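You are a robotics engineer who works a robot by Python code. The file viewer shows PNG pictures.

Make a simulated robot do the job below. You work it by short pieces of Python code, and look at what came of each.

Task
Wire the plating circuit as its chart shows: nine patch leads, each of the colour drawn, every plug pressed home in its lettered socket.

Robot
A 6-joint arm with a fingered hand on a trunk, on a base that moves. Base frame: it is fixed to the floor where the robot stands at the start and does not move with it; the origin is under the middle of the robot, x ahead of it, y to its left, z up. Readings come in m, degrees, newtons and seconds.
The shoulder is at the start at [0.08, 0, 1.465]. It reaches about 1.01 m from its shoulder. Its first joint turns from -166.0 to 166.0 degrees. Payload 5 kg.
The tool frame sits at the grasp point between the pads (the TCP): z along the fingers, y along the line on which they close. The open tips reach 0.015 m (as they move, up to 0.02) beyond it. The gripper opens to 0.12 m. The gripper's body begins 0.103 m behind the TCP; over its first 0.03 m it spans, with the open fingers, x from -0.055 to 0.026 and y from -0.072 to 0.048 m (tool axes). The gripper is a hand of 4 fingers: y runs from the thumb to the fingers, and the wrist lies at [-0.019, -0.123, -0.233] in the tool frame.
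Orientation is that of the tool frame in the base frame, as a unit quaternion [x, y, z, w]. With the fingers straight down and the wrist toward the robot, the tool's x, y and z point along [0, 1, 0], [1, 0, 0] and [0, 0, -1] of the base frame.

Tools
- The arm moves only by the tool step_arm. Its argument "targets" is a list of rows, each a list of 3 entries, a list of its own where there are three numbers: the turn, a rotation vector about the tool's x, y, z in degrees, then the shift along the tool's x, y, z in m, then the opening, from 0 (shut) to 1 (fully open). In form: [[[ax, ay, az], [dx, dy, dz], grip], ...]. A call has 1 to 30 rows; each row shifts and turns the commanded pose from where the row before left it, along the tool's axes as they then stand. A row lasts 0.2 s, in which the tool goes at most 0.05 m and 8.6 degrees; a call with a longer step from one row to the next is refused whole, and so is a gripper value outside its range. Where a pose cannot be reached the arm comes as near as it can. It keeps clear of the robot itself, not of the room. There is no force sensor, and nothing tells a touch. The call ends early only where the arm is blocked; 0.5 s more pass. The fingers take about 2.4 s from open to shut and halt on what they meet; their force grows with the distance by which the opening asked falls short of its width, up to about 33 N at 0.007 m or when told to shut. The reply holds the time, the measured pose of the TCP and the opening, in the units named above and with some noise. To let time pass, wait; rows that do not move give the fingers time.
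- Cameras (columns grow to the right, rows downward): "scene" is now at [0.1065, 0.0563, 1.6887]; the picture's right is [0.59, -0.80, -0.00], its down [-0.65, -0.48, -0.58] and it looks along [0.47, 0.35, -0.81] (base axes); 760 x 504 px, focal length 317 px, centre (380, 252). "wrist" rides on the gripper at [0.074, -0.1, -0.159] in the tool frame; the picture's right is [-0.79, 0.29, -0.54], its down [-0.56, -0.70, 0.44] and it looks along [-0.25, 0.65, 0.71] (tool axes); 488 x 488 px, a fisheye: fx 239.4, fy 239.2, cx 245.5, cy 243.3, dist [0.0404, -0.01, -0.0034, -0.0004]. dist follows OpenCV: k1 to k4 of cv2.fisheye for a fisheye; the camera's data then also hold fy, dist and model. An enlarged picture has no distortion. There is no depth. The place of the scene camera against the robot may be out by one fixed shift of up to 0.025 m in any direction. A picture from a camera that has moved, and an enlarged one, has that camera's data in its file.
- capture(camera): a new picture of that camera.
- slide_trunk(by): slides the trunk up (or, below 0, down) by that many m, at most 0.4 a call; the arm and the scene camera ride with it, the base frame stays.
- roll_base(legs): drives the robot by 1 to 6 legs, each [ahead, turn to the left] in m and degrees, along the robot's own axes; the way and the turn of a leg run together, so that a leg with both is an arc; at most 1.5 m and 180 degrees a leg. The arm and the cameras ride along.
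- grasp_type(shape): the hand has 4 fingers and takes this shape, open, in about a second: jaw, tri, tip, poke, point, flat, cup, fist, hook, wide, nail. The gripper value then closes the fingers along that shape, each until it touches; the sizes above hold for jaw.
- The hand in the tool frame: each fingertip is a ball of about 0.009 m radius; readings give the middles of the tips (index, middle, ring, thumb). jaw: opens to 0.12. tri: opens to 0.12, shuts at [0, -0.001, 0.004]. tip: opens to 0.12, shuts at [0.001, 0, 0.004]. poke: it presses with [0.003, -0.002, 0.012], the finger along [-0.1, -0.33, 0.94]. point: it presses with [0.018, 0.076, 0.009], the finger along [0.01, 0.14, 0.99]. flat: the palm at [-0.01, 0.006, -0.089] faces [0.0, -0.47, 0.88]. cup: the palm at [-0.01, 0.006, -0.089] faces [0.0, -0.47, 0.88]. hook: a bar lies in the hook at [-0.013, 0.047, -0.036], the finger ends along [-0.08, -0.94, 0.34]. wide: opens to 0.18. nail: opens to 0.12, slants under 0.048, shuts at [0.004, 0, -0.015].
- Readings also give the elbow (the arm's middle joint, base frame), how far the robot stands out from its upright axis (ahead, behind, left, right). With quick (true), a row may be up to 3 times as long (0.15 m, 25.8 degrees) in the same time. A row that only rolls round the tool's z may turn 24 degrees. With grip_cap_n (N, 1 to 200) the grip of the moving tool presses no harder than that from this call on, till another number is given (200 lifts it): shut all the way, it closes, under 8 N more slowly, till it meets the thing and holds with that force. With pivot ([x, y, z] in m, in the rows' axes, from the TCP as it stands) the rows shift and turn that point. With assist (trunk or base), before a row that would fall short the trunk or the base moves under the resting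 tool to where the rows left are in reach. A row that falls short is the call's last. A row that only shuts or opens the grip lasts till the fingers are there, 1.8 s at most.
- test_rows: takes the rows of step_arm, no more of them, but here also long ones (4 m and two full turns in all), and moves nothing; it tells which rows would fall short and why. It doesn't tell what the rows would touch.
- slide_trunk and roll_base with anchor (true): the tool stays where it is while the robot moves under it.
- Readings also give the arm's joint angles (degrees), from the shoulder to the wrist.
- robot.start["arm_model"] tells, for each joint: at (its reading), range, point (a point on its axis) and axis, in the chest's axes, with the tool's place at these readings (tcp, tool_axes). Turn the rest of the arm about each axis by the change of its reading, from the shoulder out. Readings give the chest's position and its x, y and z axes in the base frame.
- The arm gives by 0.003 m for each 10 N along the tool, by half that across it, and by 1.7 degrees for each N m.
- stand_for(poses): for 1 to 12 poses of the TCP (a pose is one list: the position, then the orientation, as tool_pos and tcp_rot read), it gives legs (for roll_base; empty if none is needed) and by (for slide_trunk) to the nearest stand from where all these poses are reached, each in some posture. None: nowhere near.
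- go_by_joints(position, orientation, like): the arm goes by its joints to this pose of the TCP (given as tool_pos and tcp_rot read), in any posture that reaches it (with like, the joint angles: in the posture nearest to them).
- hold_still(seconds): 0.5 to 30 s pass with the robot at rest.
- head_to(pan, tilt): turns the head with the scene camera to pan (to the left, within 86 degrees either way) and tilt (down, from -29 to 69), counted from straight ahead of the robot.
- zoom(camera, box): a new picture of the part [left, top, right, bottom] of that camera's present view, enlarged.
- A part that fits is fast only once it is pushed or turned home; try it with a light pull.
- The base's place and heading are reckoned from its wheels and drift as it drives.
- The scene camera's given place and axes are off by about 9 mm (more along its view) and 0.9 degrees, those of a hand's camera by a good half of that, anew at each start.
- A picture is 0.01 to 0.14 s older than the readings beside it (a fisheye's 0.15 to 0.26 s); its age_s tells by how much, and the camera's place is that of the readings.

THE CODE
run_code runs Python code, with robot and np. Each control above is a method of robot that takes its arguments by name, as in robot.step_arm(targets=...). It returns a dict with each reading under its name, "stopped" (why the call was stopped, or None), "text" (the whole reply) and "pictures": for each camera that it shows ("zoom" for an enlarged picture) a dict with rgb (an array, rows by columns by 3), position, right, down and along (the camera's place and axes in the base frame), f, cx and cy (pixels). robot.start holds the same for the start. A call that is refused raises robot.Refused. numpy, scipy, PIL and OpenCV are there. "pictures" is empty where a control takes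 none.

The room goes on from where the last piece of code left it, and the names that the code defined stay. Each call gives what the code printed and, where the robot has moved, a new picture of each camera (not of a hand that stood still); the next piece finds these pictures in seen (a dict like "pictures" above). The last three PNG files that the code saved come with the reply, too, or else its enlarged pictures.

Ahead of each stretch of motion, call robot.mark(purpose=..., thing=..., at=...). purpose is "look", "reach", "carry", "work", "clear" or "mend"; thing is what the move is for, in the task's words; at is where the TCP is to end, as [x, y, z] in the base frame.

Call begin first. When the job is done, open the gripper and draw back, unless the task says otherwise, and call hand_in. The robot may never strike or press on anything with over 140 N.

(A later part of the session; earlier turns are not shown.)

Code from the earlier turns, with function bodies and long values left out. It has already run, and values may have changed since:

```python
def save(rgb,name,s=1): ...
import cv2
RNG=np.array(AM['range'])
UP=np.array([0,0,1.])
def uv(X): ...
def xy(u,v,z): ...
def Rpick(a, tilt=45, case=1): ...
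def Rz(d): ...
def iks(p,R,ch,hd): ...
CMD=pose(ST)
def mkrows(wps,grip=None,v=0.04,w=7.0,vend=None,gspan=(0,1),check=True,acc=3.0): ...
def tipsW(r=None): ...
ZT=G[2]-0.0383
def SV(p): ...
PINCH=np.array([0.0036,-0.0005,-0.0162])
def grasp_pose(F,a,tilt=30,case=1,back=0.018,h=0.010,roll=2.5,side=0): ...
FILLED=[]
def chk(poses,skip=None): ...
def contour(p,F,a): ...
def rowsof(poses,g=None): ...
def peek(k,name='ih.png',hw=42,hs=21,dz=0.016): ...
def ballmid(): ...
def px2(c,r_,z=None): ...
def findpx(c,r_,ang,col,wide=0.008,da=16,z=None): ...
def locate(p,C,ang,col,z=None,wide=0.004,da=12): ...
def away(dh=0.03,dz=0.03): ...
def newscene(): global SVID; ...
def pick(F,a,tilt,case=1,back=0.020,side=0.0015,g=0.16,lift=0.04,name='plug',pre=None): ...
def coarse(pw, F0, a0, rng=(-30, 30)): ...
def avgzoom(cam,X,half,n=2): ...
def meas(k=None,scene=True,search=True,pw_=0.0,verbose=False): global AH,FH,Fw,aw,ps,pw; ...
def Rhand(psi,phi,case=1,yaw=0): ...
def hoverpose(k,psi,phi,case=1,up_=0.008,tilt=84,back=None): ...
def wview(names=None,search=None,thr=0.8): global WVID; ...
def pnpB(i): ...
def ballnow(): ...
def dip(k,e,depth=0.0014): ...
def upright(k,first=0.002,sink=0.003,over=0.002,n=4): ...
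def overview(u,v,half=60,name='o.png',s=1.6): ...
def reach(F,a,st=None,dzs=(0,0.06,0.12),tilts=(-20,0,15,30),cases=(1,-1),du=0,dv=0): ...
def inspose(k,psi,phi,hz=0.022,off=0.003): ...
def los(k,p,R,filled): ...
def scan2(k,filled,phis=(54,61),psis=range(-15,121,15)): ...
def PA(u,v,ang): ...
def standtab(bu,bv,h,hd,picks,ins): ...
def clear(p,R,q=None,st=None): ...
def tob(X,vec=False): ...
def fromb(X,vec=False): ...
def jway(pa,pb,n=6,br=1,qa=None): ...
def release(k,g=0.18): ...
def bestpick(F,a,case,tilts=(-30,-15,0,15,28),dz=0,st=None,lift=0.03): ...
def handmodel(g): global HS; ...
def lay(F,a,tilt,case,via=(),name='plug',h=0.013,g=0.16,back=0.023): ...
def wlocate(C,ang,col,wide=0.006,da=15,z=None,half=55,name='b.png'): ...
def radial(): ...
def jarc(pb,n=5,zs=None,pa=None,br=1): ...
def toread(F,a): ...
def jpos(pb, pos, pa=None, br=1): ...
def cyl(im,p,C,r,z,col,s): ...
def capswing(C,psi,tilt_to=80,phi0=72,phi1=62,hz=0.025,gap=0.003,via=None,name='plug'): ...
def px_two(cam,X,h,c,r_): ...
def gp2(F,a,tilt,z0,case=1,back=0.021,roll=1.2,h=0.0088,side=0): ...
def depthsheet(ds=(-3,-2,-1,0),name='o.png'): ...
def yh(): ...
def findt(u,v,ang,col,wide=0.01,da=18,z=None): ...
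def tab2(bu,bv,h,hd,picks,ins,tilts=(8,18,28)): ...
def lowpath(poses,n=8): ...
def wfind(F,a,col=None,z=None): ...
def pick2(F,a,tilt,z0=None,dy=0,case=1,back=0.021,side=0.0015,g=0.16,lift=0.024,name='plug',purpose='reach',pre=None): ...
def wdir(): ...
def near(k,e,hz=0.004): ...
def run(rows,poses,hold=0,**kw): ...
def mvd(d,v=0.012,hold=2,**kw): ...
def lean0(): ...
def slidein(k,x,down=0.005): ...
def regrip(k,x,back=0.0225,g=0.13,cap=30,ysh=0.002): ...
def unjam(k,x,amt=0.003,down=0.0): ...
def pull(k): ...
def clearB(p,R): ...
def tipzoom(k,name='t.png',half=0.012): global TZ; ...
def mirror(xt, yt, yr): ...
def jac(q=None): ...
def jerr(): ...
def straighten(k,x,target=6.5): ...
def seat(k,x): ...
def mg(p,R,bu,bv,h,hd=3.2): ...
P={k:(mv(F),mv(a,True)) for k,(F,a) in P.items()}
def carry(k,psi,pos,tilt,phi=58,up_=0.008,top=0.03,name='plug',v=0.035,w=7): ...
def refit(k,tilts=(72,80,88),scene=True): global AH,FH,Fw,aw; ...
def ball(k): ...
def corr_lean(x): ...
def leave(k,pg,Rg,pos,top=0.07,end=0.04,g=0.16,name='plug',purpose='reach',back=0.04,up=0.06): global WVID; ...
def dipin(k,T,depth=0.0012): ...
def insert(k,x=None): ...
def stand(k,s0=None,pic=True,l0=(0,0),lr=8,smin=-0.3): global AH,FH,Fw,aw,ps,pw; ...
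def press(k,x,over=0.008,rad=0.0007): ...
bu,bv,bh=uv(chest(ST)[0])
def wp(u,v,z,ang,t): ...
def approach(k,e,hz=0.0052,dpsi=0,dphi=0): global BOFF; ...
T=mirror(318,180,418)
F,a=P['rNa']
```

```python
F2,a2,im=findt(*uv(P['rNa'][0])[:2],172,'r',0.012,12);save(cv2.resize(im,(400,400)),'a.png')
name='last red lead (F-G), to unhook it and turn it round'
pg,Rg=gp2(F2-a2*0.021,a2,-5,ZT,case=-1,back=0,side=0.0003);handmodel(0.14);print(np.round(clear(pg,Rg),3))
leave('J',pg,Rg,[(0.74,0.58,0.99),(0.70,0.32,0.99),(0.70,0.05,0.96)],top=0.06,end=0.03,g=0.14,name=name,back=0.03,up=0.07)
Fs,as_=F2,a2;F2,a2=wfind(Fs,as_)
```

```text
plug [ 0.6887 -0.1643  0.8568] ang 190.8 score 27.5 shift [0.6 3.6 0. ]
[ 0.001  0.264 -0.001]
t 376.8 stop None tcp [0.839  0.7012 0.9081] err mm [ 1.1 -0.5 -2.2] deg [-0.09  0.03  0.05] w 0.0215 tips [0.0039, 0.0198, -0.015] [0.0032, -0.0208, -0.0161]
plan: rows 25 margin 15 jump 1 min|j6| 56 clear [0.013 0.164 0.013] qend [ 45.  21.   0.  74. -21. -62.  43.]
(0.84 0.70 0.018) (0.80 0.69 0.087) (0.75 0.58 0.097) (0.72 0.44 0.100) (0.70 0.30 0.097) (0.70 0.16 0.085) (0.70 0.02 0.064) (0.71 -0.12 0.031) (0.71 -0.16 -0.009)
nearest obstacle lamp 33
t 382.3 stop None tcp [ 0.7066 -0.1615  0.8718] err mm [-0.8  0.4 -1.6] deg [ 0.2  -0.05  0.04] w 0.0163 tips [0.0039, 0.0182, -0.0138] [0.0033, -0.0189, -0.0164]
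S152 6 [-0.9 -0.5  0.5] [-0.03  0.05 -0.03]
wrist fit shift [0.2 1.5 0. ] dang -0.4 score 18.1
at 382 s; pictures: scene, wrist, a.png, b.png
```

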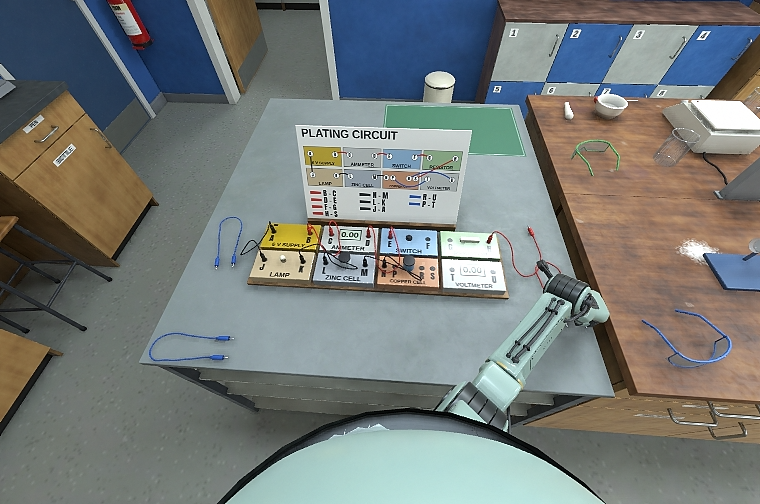

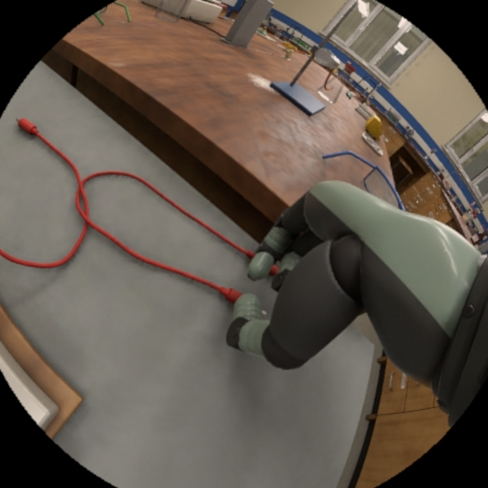

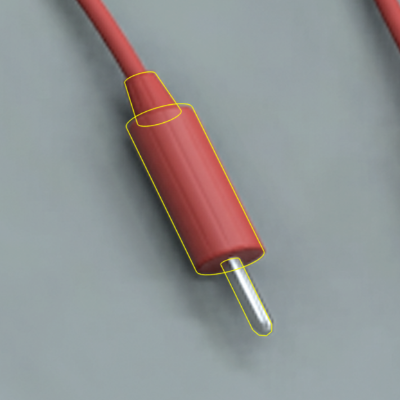

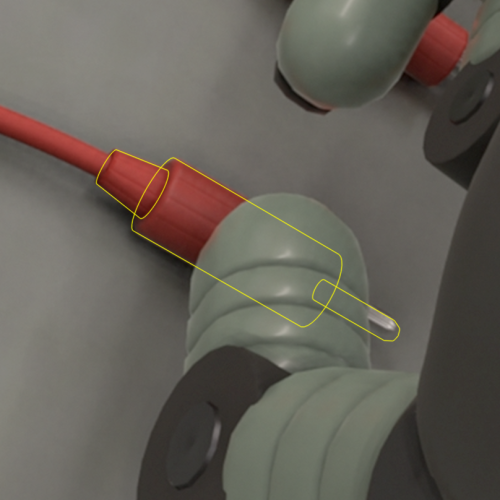

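```python
import inspect
print(uv(Fs),uv(CMD[0]),bu,bv)
r=robot.capture(camera='scene')
from PIL import Image
Image.fromarray(r['pictures']['scene']['rgb']).resize((1520,1008),Image.LANCZOS).save('/tmp/s.png')
overview(0.75,0.05,0.35)
```

```text
[ 0.6887 -0.1643  0.8568] [ 0.7066 -0.1615  0.8718] 0.1769787352196802 0.30210578822664474
at 382 s; pictures: s.png, o.png
```

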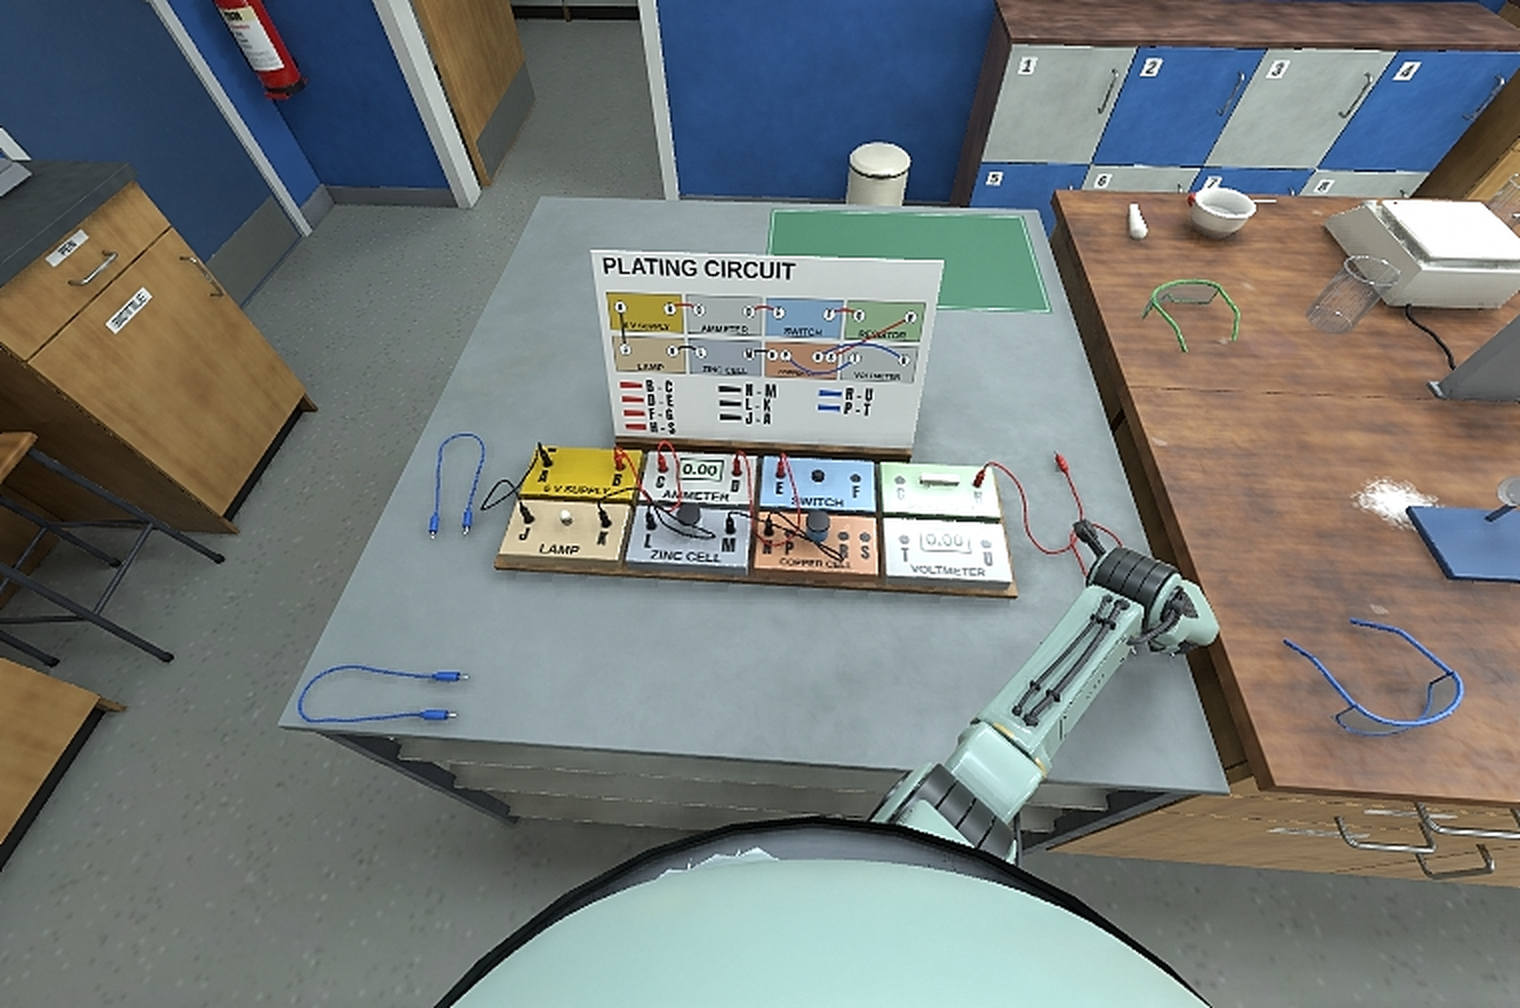

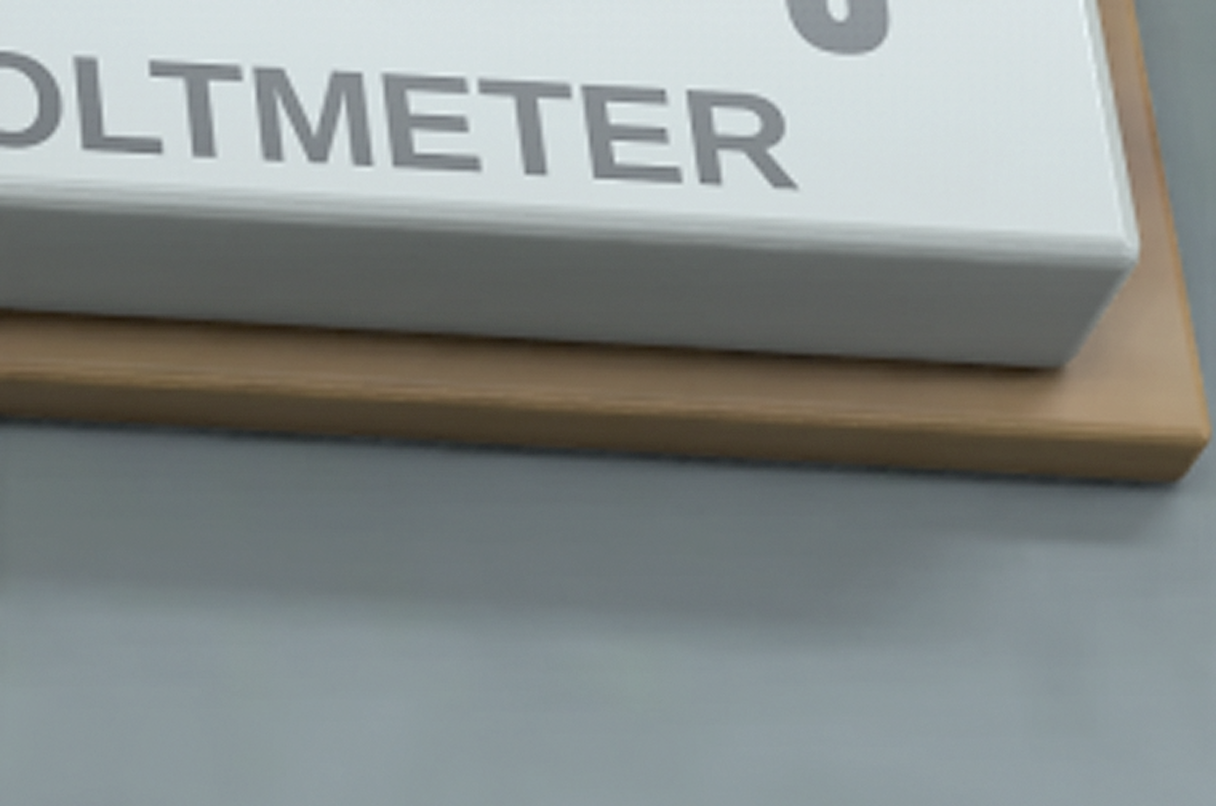

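```python
q=overview(0.86,-0.13,70)
r=robot.capture(camera='wrist');Image.fromarray(r['pictures']['wrist']['rgb']).resize((976,976),Image.LANCZOS).save('/tmp/w.png')
```

```text
at 382 s; pictures: o.png, w.png
```

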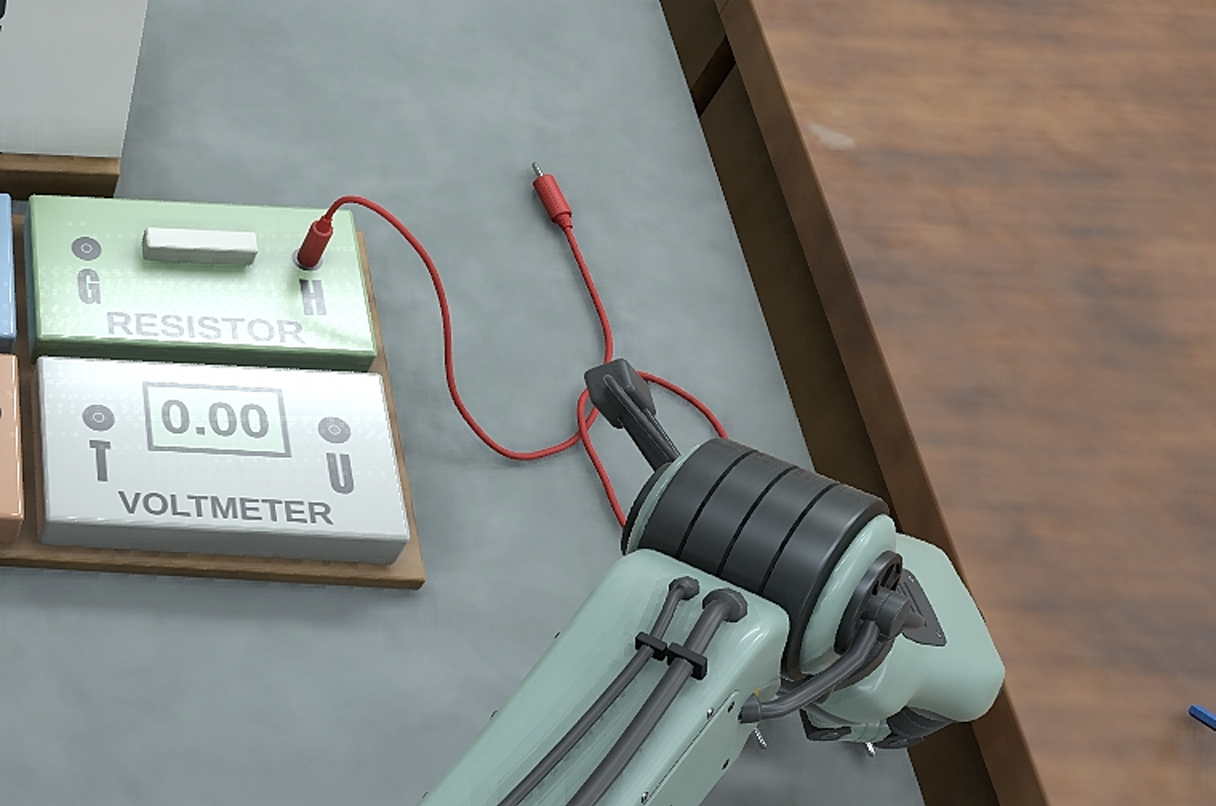

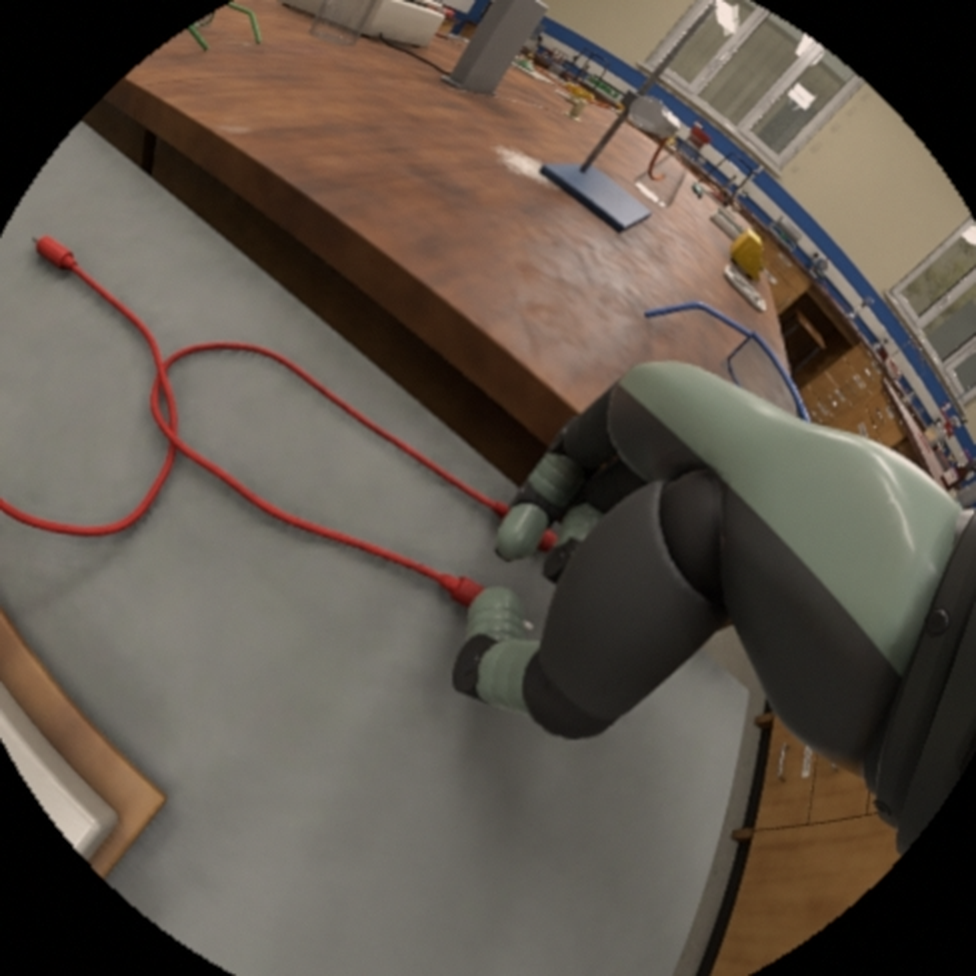

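```python
FH,AH=pick2((Fs+F2)/2,as_,-5,case=-1,g=0.14,side=0.0003,name=name)
print(FH,AH,uv(CMD[0]))
```

```text
plan: rows 4 margin 37 jump 0 min|j6| 57 clear [ 0.     0.263 -0.001] qend [ 45.  21.   0.  68. -22. -57.  46.]
nearest obstacle H 187
t 383.7 stop None tcp [ 0.7082 -0.1614  0.8451] err mm [ 0.8 -0.2  2.2] deg [-0.23 -0.26  0.15] w 0.0166 tips [0.0039, 0.0182, -0.0138] [0.0023, -0.0185, -0.0166]
tips above surface [ 8.6 10.3] mid-plug [ 0.5 -0.9  3.7]
t 384.5 stop None tcp [ 0.7076 -0.1622  0.8436] err mm [ 0.2 -1.   0.7] deg [-0.23 -0.26  0.15] w 0.0075 tips [0.0049, 0.0113, -0.0145] [0.0028, -0.016, -0.0167]
t 385.5 stop None tcp [ 0.7078 -0.1617  0.8687] err mm [ 0.3 -0.5  1.8] deg [-0.23 -0.26  0.15] w 0.005 tips [0.0046, 0.0114, -0.0144] [0.0018, -0.0152, -0.0171]
tip gap 26.9
[-0.0167 -0.0029 -0.012 ] [-0.9962  0.     -0.0872] [ 0.7078 -0.1617  0.8687]
at 386 s; pictures: scene, wrist
```

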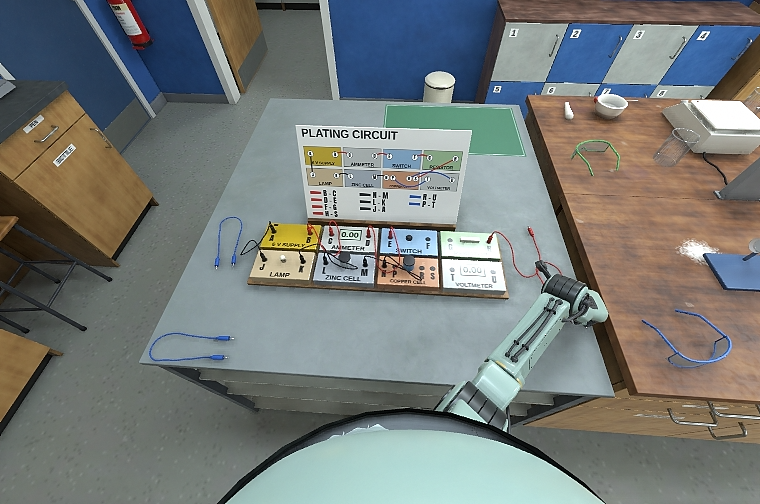

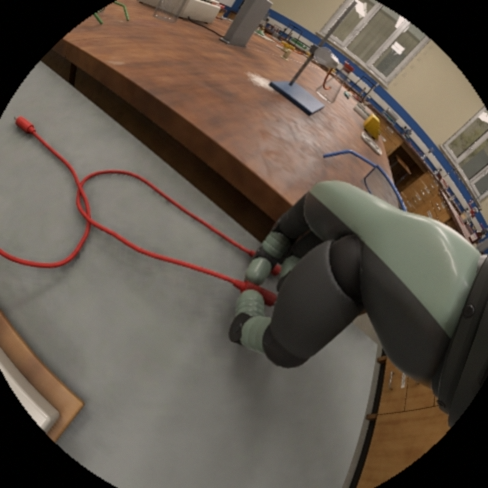

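```python
def wpB(u,v,z,ang,t):
    R=Rpick(PA(0,0,ang)[1],t,-1);return xy(u,v,z)-R@PINCH,R
print(PINCH)
for (u,v) in [(0.62,-0.13),(0.58,-0.03),(0.57,0.1),(0.57,0.25),(0.56,0.4),(0.555,0.53)]:
    print(u,v,[(ang,round(mg(*wpB(u,v,ZT+0.03,ang,-5),bu,bv,1.48))) for ang in (130,150,170,185,200,220)])
```

```text
[ 0.0036 -0.0005 -0.0162]
Traceback (most recent call last):
  File "code199", line 5, in <module>
    print(u,v,[(ang,round(mg(*wpB(u,v,ZT+0.03,ang,-5),bu,bv,1.48))) for ang in (130,150,170,185,200,220)])
                    ~~~~~^^^^^^^^^^^^^^^^^^^^^^^^^^^^^^^^^^^^^^^^^
TypeError: type str doesn't define __round__ method
at 386 s; pictures: none, as the robot has not moved
```

```python
for (u,v) in [(0.62,-0.13),(0.58,-0.03),(0.57,0.1),(0.57,0.25),(0.56,0.4),(0.555,0.53)]:
    print(u,v,[(ang,mg(*wpB(u,v,ZT+0.03,ang,-5),bu,bv,1.48)) for ang in (130,150,170,185,200,220)])
```

```text
0.62 -0.13 [(130, '20[J2 24 J4 68]'), (150, '30[J2 17 J4 79]'), (170, '28[J2 12 J4 86]'), (185, '26[J2 9 J4 89]'), (200, '25[J2 8 J4 90]'), (220, '26[J2 10 J4 89]')]
0.58 -0.03 [(130, '11[J2 10 J4 88]'), (150, '20[J2 4 J4 96]'), (170, '15[J2 -2 J4 102]'), (185, '12[J2 -5 J4 105]'), (200, '11[J2 -6 J4 106]'), (220, '11[J2 -5 J4 106]')]
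0.57 0.1 [(130, '-0[J2 2 J4 98]'), (150, '11[J2 -5 J4 105]'), (170, '6[J2 -11 J4 111]'), (185, '2[J2 -15 J4 114]'), (200, '-1[J2 -18 J4 117]'), (220, '-3[J2 -19 J4 118]')]
0.57 0.25 [(130, '-12[J2 1 J4 100]'), (150, '-4[J2 -5 J4 105]'), (170, '6[J2 -11 J4 111]'), (185, '1[J2 -16 J4 115]'), (200, '-4[J2 -20 J4 119]'), (220, '-9[J2 -25 J4 122]')]
0.56 0.4 [(130, '-19[J2 6 J4 93]'), (150, '-15[J2 2 J4 98]'), (170, '-8[J2 -3 J4 103]'), (185, '-0[J2 -7 J4 108]'), (200, '5[J2 -12 J4 112]'), (220, '-2[J2 -18 J4 117]')]
0.555 0.53 [(130, '-18[J2 17 J4 79]'), (150, '-16[J2 14 J4 83]'), (170, '-12[J2 10 J4 89]'), (185, '-7[J2 6 J4 93]'), (200, '-1[J2 1 J4 99]'), (220, '10[J2 -5 J4 105]')]
at 386 s; pictures: none, as the robot has not moved
```

```python
for h in (1.48,1.55):
  print('h',h)
  for (u,v) in [(0.62,0.0),(0.62,0.1),(0.62,0.25),(0.62,0.4),(0.60,0.47),(0.60,0.53),(0.57,0.5)]:
    print(u,v,[(ang,mg(*wpB(u,v,ZT+0.03,ang,-5),bu,bv,h).split('[')[0]) for ang in (150,170,185,200,210,220,240)])
```

```text
h 1.48
0.62 0.0 [(150, '19'), (170, '17'), (185, '14'), (200, '12'), (210, '12'), (220, '12'), (240, '15')]
0.62 0.1 [(150, '10'), (170, '13'), (185, '9'), (200, '5'), (210, '4'), (220, '4'), (240, '5')]
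0.62 0.25 [(150, '-3'), (170, '8'), (185, '8'), (200, '3'), (210, '1'), (220, '-2'), (240, '-4')]
0.62 0.4 [(150, '-11'), (170, '-4'), (185, '3'), (200, '11'), (210, '8'), (220, '5'), (240, '0')]
0.6 0.47 [(150, '-14'), (170, '-8'), (185, '-2'), (200, '6'), (210, '11'), (220, '9'), (240, '3')]
0.6 0.53 [(150, '-13'), (170, '-9'), (185, '-4'), (200, '3'), (210, '8'), (220, '14'), (240, '9')]
0.57 0.5 [(150, '-16'), (170, '-11'), (185, '-5'), (200, '2'), (210, '7'), (220, '9'), (240, '3')]
h 1.55
0.62 0.0 [(150, '24'), (170, '18'), (185, '15'), (200, '12'), (210, '12'), (220, '12'), (240, '15')]
0.62 0.1 [(150, '19'), (170, '13'), (185, '9'), (200, '6'), (210, '5'), (220, '4'), (240, '5')]
0.62 0.25 [(150, '7'), (170, '13'), (185, '8'), (200, '4'), (210, '1'), (220, '-1'), (240, '-3')]
0.62 0.4 [(150, '-0'), (170, '6'), (185, '13'), (200, '12'), (210, '8'), (220, '6'), (240, '1')]
0.6 0.47 [(150, '-2'), (170, '2'), (185, '8'), (200, '15'), (210, '13'), (220, '9'), (240, '4')]
0.6 0.53 [(150, '-1'), (170, '2'), (185, '6'), (200, '13'), (210, '18'), (220, '16'), (240, '10')]
0.57 0.5 [(150, '-4'), (170, '-0'), (185, '5'), (200, '11'), (210, '13'), (220, '10'), (240, '4')]
at 386 s; pictures: none, as the robot has not moved
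```

```python
for t in (5,12):
  print('t',t)
  for (u,v) in [(0.60,0.0),(0.59,0.1),(0.58,0.25),(0.57,0.4),(0.56,0.47),(0.56,0.53)]:
    print(u,v,[(ang,mg(*wpB(u,v,ZT+0.025,ang,t),bu,bv,1.48).split('[')[0]) for ang in (150,170,185,200,210,220,240)])
```

```text
t 5
0.6 0.0 [(150, '12'), (170, '20'), (185, '16'), (200, '13'), (210, '11'), (220, '11'), (240, '11')]
0.59 0.1 [(150, '4'), (170, '14'), (185, '9'), (200, '6'), (210, '3'), (220, '2'), (240, '1')]
0.58 0.25 [(150, '-9'), (170, '0'), (185, '7'), (200, '3'), (210, '-0'), (220, '-3'), (240, '-7')]
0.57 0.4 [(150, '-17'), (170, '-11'), (185, '-5'), (200, '2'), (210, '8'), (220, '5'), (240, '-1')]
0.56 0.47 [(150, '-18'), (170, '-14'), (185, '-9'), (200, '-3'), (210, '2'), (220, '7'), (240, '5')]
0.56 0.53 [(150, '-17'), (170, '-14'), (185, '-10'), (200, '-5'), (210, '-1'), (220, '4'), (240, '11')]
t 12
0.6 0.0 [(150, '8'), (170, '19'), (185, '19'), (200, '15'), (210, '13'), (220, '11'), (240, '10')]
0.59 0.1 [(150, '-0'), (170, '10'), (185, '13'), (200, '9'), (210, '6'), (220, '4'), (240, '1')]
0.58 0.25 [(150, '-12'), (170, '-4'), (185, '4'), (200, '7'), (210, '4'), (220, '1'), (240, '-5')]
0.57 0.4 [(150, '-19'), (170, '-14'), (185, '-9'), (200, '-2'), (210, '3'), (220, '8'), (240, '2')]
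0.56 0.47 [(150, '-20'), (170, '-17'), (185, '-13'), (200, '-7'), (210, '-3'), (220, '2'), (240, '8')]
0.56 0.53 [(150, '-18'), (170, '-16'), (185, '-13'), (200, '-9'), (210, '-5'), (220, '-0'), (240, '10')]
at 386 s; pictures: none, as the robot has not moved
```

```python
for t in (-12,-20):
  print('t',t)
  for (u,v) in [(0.62,0.1),(0.62,0.25),(0.60,0.4),(0.58,0.47),(0.57,0.53)]:
    print(u,v,[(ang,mg(*wpB(u,v,ZT+0.02,ang,t),bu,bv,1.48).split('[')[0]) for ang in (150,170,185,200,210,220,240)])
s=iks(*wpB(0.57,0.53,ZT+0.02,185,-5),xy(bu,bv,1.48),15.2);print(s[1].round(0),RNG)
```

```text
t -12
0.62 0.1 [(150, '15'), (170, '9'), (185, '5'), (200, '3'), (210, '2'), (220, '2'), (240, '5')]
0.62 0.25 [(150, '2'), (170, '9'), (185, '4'), (200, '-0'), (210, '-3'), (220, '-4'), (240, '-5')]
0.6 0.4 [(150, '-9'), (170, '-0'), (185, '8'), (200, '5'), (210, '2'), (220, '-1'), (240, '-6')]
0.58 0.47 [(150, '-12'), (170, '-5'), (185, '2'), (200, '10'), (210, '7'), (220, '3'), (240, '-2')]
0.57 0.53 [(150, '-12'), (170, '-7'), (185, '-1'), (200, '6'), (210, '12'), (220, '9'), (240, '3')]
t -20
0.62 0.1 [(150, '12'), (170, '5'), (185, '1'), (200, '-0'), (210, '0'), (220, '1'), (240, '7')]
0.62 0.25 [(150, '7'), (170, '5'), (185, '-0'), (200, '-4'), (210, '-6'), (220, '-7'), (240, '-6')]
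0.6 0.4 [(150, '-6'), (170, '4'), (185, '7'), (200, '2'), (210, '-2'), (220, '-5'), (240, '-9')]
0.58 0.47 [(150, '-10'), (170, '-2'), (185, '6'), (200, '7'), (210, '3'), (220, '-0'), (240, '-6')]
0.57 0.53 [(150, '-11'), (170, '-5'), (185, '2'), (200, '11'), (210, '9'), (220, '5'), (240, '-1')]
[ -49.    7.    0.   90.  -32. -120.  129.] [[-164.   164. ]
 [ -16.5  124. ]
 [   0.     0. ]
 [   2.   147. ]
 [-164.   164. ]
 [-115.   115. ]
 [-172.   172. ]]
at 386 s; pictures: none, as the robot has not moved
```

```python
W=[wpB(0.65,-0.145,ZT+0.03,180,-5),wpB(0.60,-0.06,ZT+0.028,165,-5),wpB(0.60,0.06,ZT+0.028,163,-5),wpB(0.61,0.17,ZT+0.028,168,-5)]
rows,poses=mkrows(W,v=0.03,w=6);lowpath(poses);chk(poses)
robot.mark(purpose='carry',thing=name,at=W[-1][0].tolist())
run(rows,poses,hold=2)
q=overview(0.78,0.0,90)
```

```text
plan: rows 16 margin 10 jump 0 min|j6| 61 clear [0.019 0.262 0.018] qend [   5.   -6.    0.  106.  -38. -101.   95.]
(0.70 -0.16 -0.014) (0.67 -0.15 -0.017) (0.63 -0.11 -0.019) (0.60 -0.05 -0.020) (0.60 0.01 -0.021) (0.60 0.07 -0.021) (0.60 0.13 -0.021) (0.61 0.17 -0.021)
nearest obstacle cu 142
t 389.3 stop None tcp [0.6052 0.1689 0.8636] err mm [-2.5 -1.1  1. ] deg [ 0.    0.27 -0.11] w 0.0049 tips [0.0046, 0.0114, -0.0144] [0.0018, -0.0152, -0.0171]
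at 389 s; pictures: scene, wrist, o.png
```

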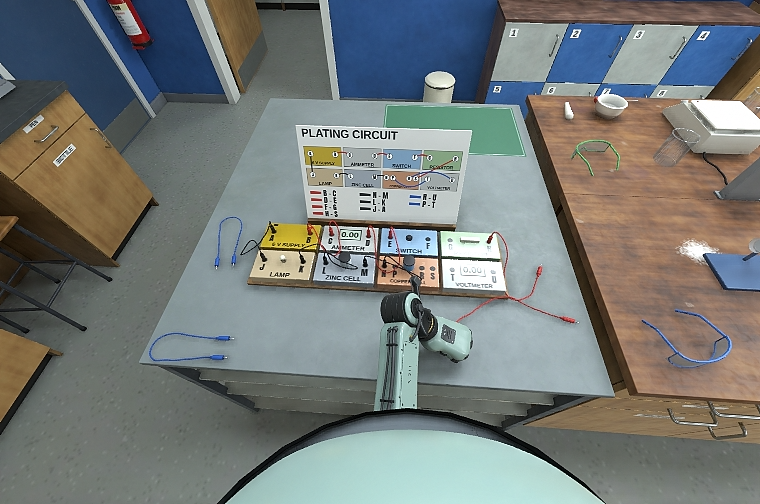

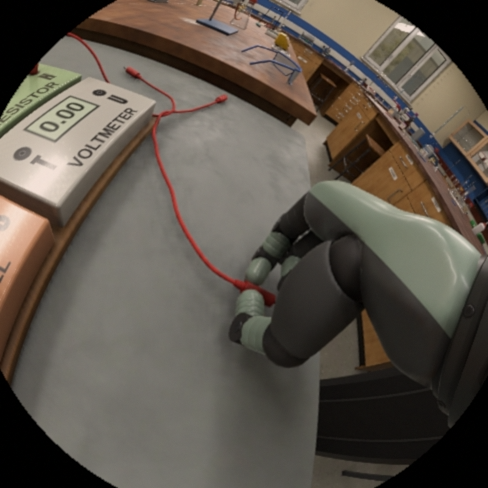

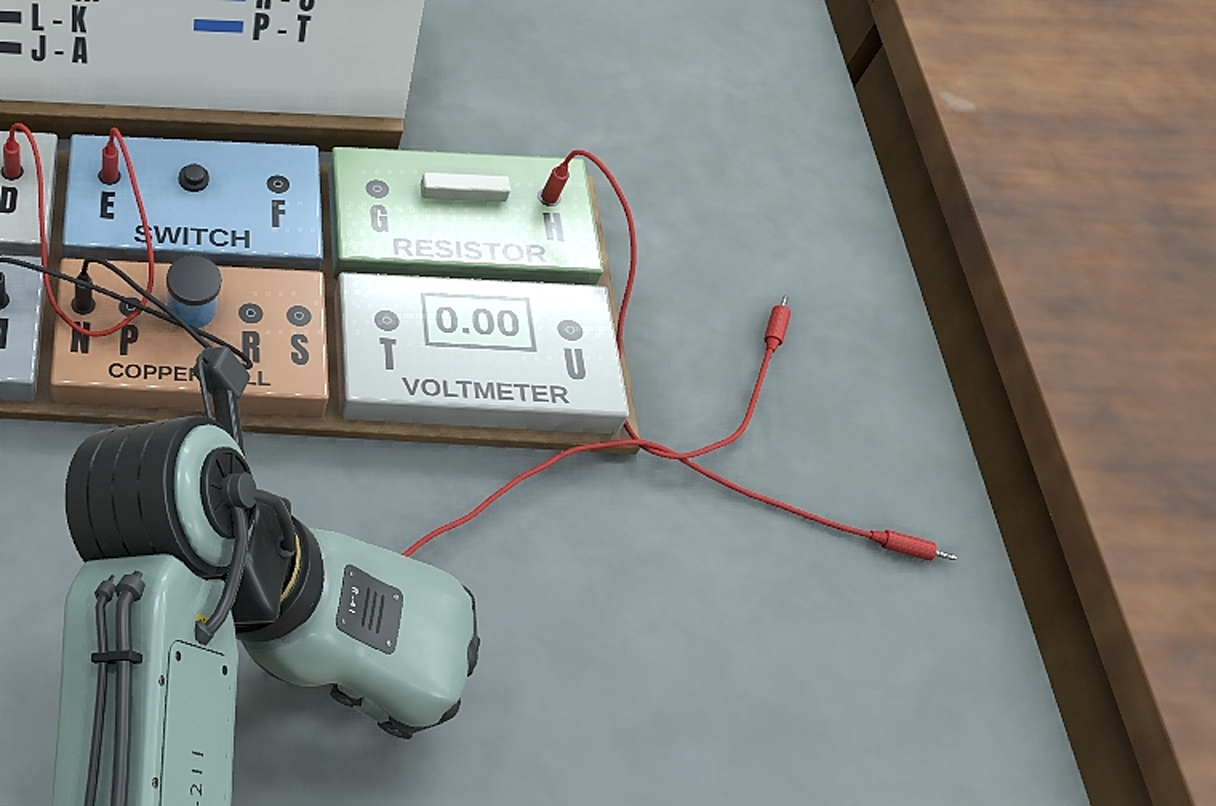

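```python
q=overview(0.76,-0.04,22)
```

```text
at 389 s; pictures: o.png
```

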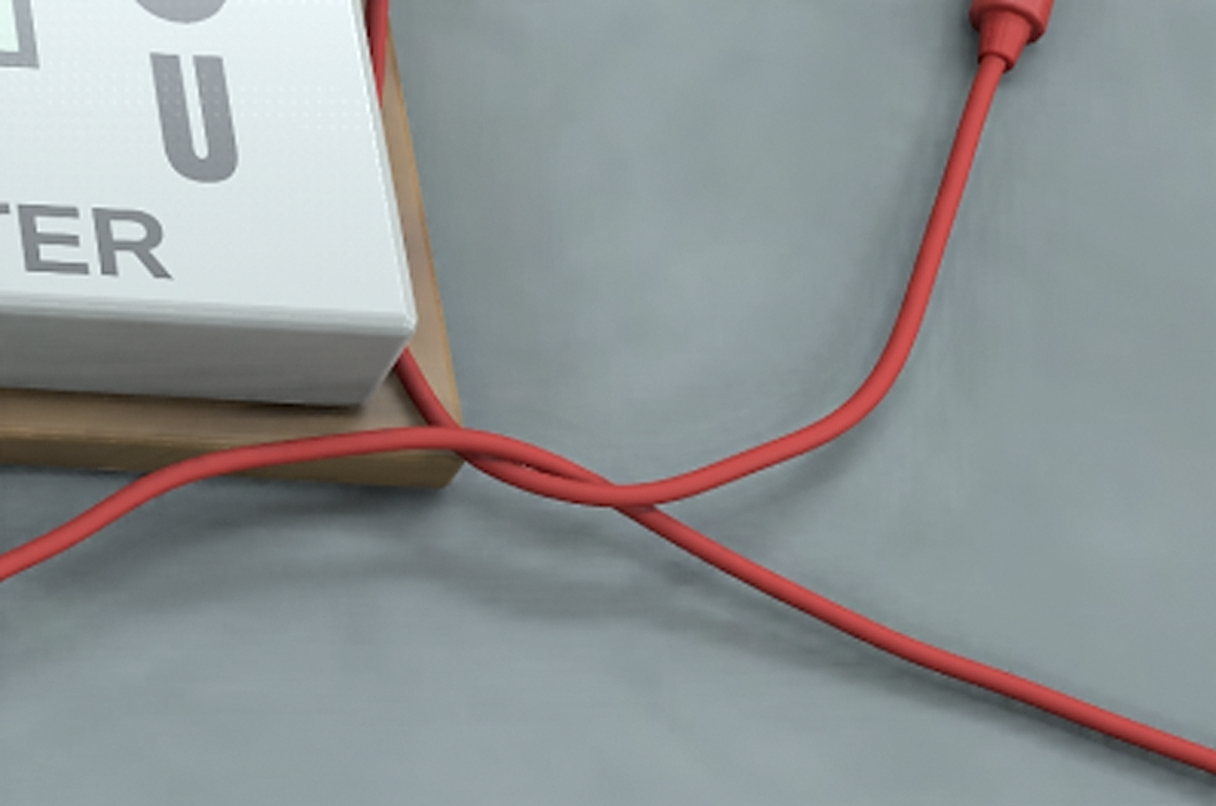

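```python
F,a,im=findt(0.87,-0.135,-15,'red',wide=True);print(uv(F),np.degrees(np.arctan2(*uv(xy(0,0,0)+a)[1::-1])))
for h in (1.40,1.48,1.55):
    print(h,[(dy,t,mg(*gp2(F-a*0.021,Rz(dy)@a,t,ZT,case=1,back=0),bu,bv,h)) for dy in (0,15) for t in (12,25)],[ (psi,mg(*inspose('S',psi,57),bu,bv,h)) for psi in (5,20,40)])
```

```text
plug [ 0.9326 -0.244   0.8568] ang -7.7 score 9.7 shift [  62.3 -110.8    0. ]
[ 0.9326 -0.244   0.8568] -7.697769043873646
1.4 [(0, 12, '-'), (0, 25, '-'), (15, 12, '-'), (15, 25, '-')] [(5, '24[J2 8 J4 95]'), (20, '18[J2 2 J4 102]'), (40, '14[J2 -2 J4 107]')]
1.48 [(0, 12, '-'), (0, 25, '-'), (15, 12, '-'), (15, 25, '-')] [(5, '24[J2 8 J4 82]'), (20, '18[J2 2 J4 89]'), (40, '14[J2 -2 J4 94]')]
1.55 [(0, 12, '-'), (0, 25, '-'), (15, 12, '-'), (15, 25, '-')] [(5, '27[J2 10 J4 66]'), (20, '20[J2 4 J4 75]'), (40, '16[J2 -0 J4 80]')]
at 389 s; pictures: 3627_zoom.png, 3628_zoom.png
```

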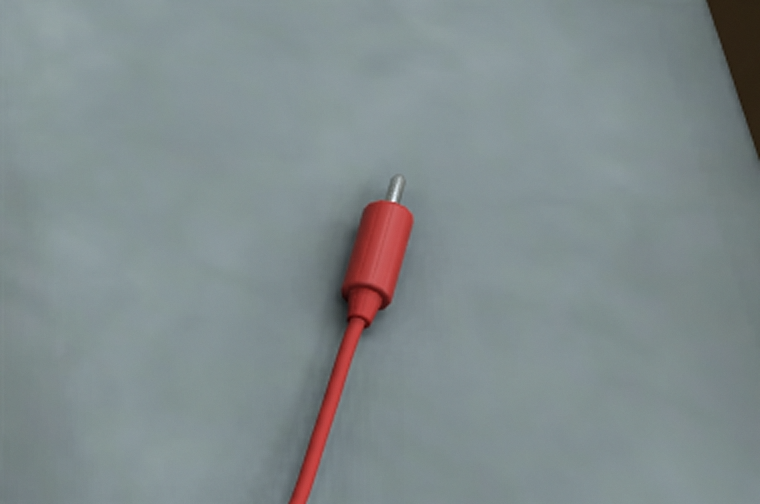

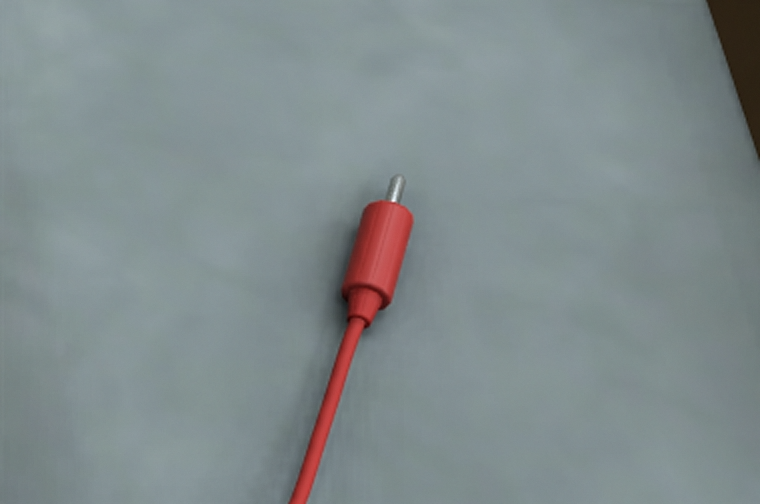

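```python
F,a,im=findt(0.868,-0.137,-22,'red');save(im,'a.png')
for h in (1.40,1.48,1.55):
    print(h,[(dy,t,mg(*gp2(F-a*0.021,Rz(dy)@a,t,ZT,case=1,back=0),bu,bv,h)) for dy in (0,15) for t in (12,25)])
```

```text
Traceback (most recent call last):
  File "code207", line 1, in <module>
    F,a,im=findt(0.868,-0.137,-22,'red');save(im,'a.png')
           ~~~~~^^^^^^^^^^^^^^^^^^^^^^^^
  File "code123", line 5, in findt
    a=PA(0,0,ang)[1];C=xy(u,v,ZT+RB if z is None else z)-a*LB/2;p=avgzoom('scene',C,21,2);F,a,an,s=locate(p,C,ang,col,z,wide,da)
                                                                                                   ~~~~~~^^^^^^^^^^^^^^^^^^^^^^^
  File "code60", line 15, in locate
    x,s=max([refine([p],par,x,[1,1,2]) for s,x in cand[:3]],key=lambda t:t[1])
        ~~~^^^^^^^^^^^^^^^^^^^^^^^^^^^^^^^^^^^^^^^^^^^^^^^^^^^^^^^^^^^^^^^^^^^
ValueError: max() iterable argument is empty
at 389 s; pictures: 3630_zoom.png, 3631_zoom.png
```

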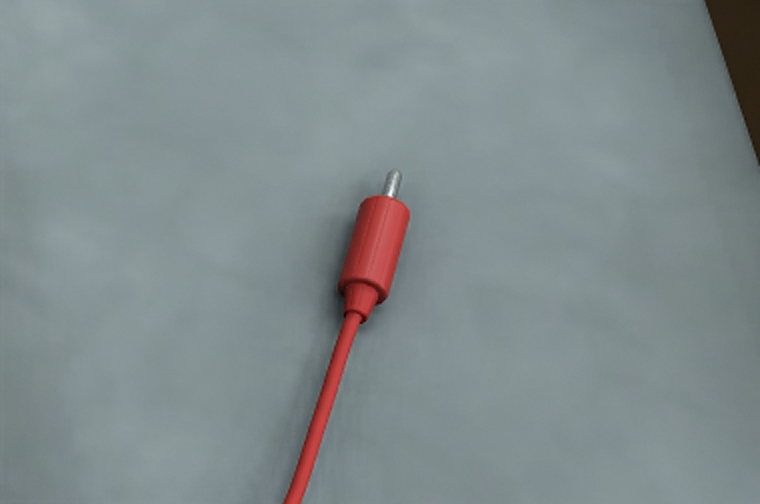

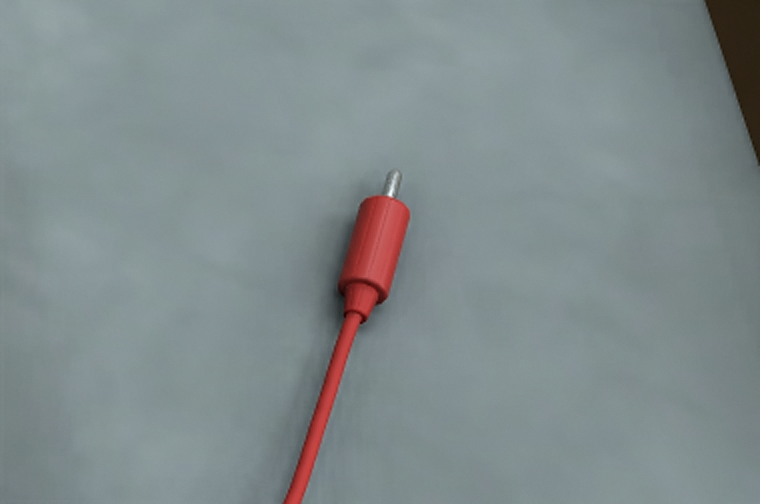

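```python
F,a=PA(0.868,-0.137,-22)
for h in (1.40,1.48,1.55):
    print(h,[(dy,t,mg(*gp2(F-a*0.021,Rz(dy)@a,t,ZT,case=1,back=0),bu,bv,h)) for dy in (0,15) for t in (12,25)])
```

```text
1.4 [(0, 12, '38[J2 44 J4 40]'), (0, 25, '48[J2 35 J4 55]'), (15, 12, '47[J2 38 J4 53]'), (15, 25, '46[J2 30 J4 63]')]
1.48 [(0, 12, '-'), (0, 25, '26[J2 42 J4 28]'), (15, 12, '24[J2 44 J4 26]'), (15, 25, '41[J2 34 J4 43]')]
1.55 [(0, 12, '-'), (0, 25, '-'), (15, 12, '-'), (15, 25, '-')]
at 389 s; pictures: none, as the robot has not moved
```

```python
W=[wpB(0.625,0.27,ZT+0.03,177,-8),wpB(0.615,0.39,ZT+0.028,188,-12),wpB(0.585,0.47,ZT+0.026,197,-13)]
pg,Rg=grasp_pose(*PA(0.553,0.52,203),-13,-1,back=0.023,roll=1.2,h=0.015)
rows,poses=mkrows(W+[(pg+UP*0.008,Rg),(pg,Rg)],v=0.03,w=6);lowpath(poses);chk(poses)
```

```text
plan: rows 16 margin 8 jump 0 min|j6| 101 clear [0.007 0.291 0.005] qend [ -54.   -1.    0.   97.  -40. -106.  121.]
(0.61 0.17 -0.020) (0.61 0.21 -0.020) (0.62 0.27 -0.019) (0.62 0.33 -0.019) (0.61 0.38 -0.020) (0.60 0.44 -0.022) (0.58 0.49 -0.023) (0.57 0.53 -0.028)
nearest obstacle cu 142
at 389 s; pictures: none, as the robot has not moved
```

```python
robot.mark(purpose='carry',thing=name,at=pg.tolist())
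run(rows,poses,hold=2)
print('tips above table',((tipsW()[[0,3],2]-ZT)*1000).round(1))
q=overview(0.72,0.1,130)
```

```text
t 393.3 stop None tcp [0.5713 0.5287 0.8478] err mm [-3.3  0.4 -1.7] deg [ 0.27 -0.05 -0.26] w 0.0049 tips [0.0046, 0.0114, -0.0144] [0.0018, -0.0152, -0.0171]
tips above table [12.  13.6]
at 393 s; pictures: scene, wrist, o.png
```

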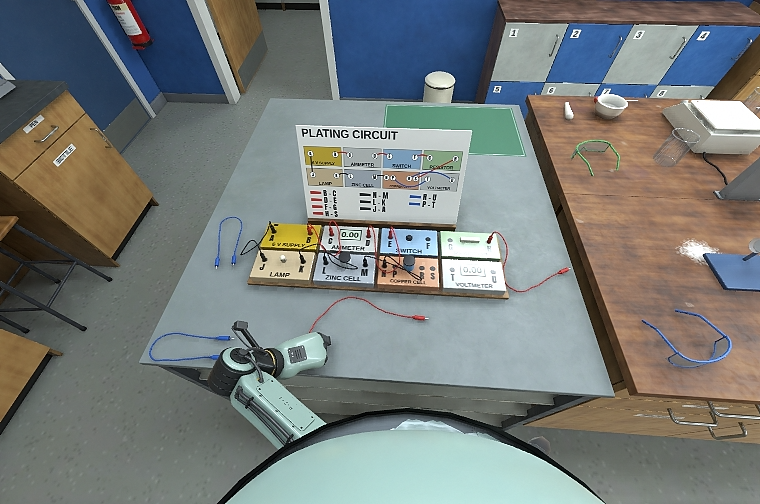

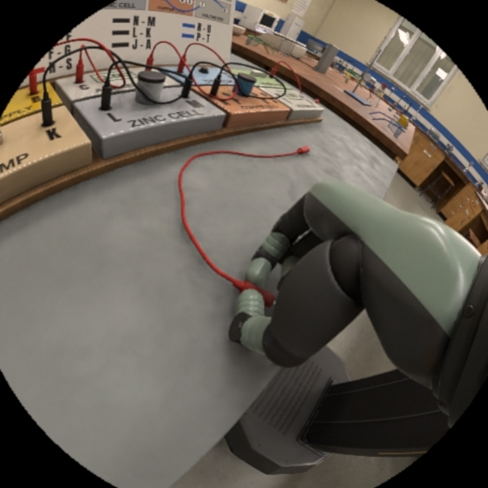

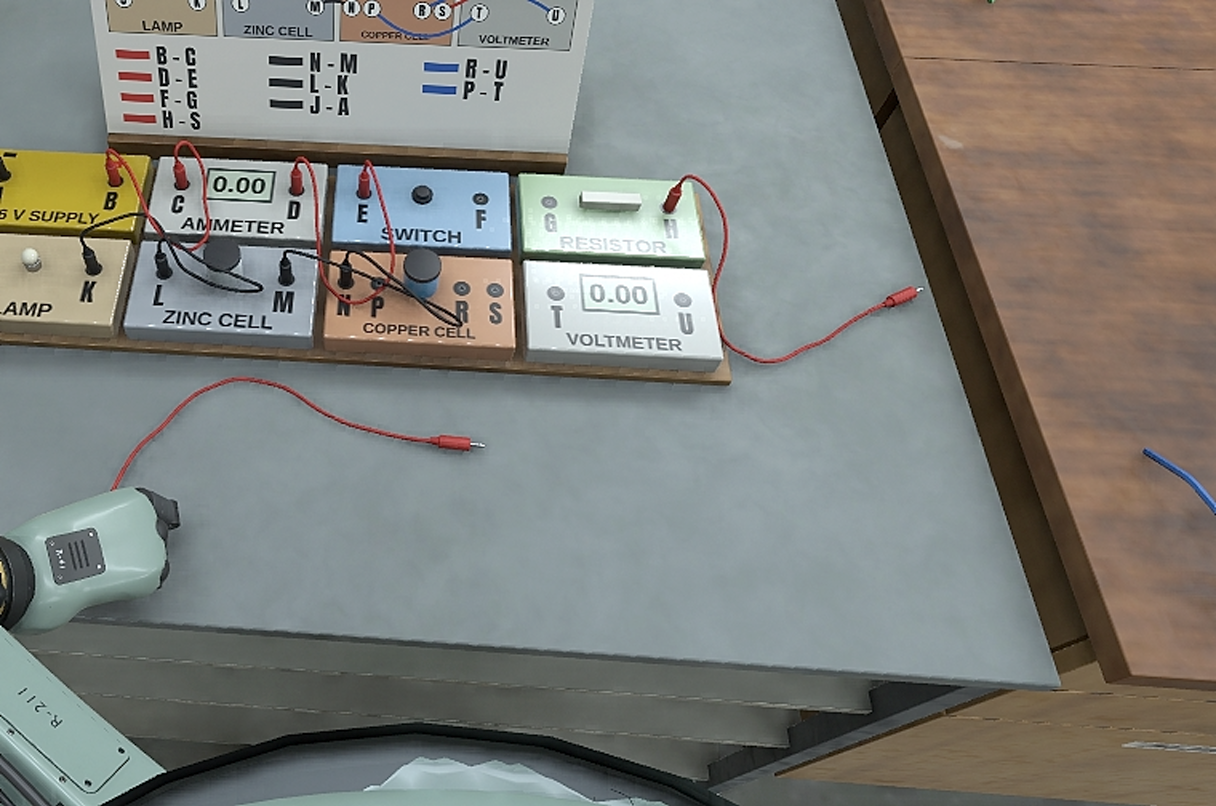

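```python
F,a=findpx(564,270,-55,'r')
for h in (1.30,1.40,1.48):
    print(h,[(dy,t,mg(*gp2(F-a*0.021,Rz(dy)@a,t,ZT,case=1,back=0),bu,bv,h)) for dy in (0,10,20) for t in (12,25)])
q=overview(0.86,-0.2,40)
```

```text
plug [ 0.8659 -0.2172  0.8568] ang -62.7 score 30.4 shift [-3.2  1.4  0. ]
1.3 [(0, 12, '-'), (0, 25, '-'), (10, 12, '-'), (10, 25, '-'), (20, 12, '-'), (20, 25, '32[J2 54 J4 34]')]
1.4 [(0, 12, '-'), (0, 25, '-'), (10, 12, '-'), (10, 25, '-'), (20, 12, '-'), (20, 25, '-')]
1.48 [(0, 12, '-'), (0, 25, '-'), (10, 12, '-'), (10, 25, '-'), (20, 12, '-'), (20, 25, '-')]
at 393 s; pictures: a.png, o.png
```

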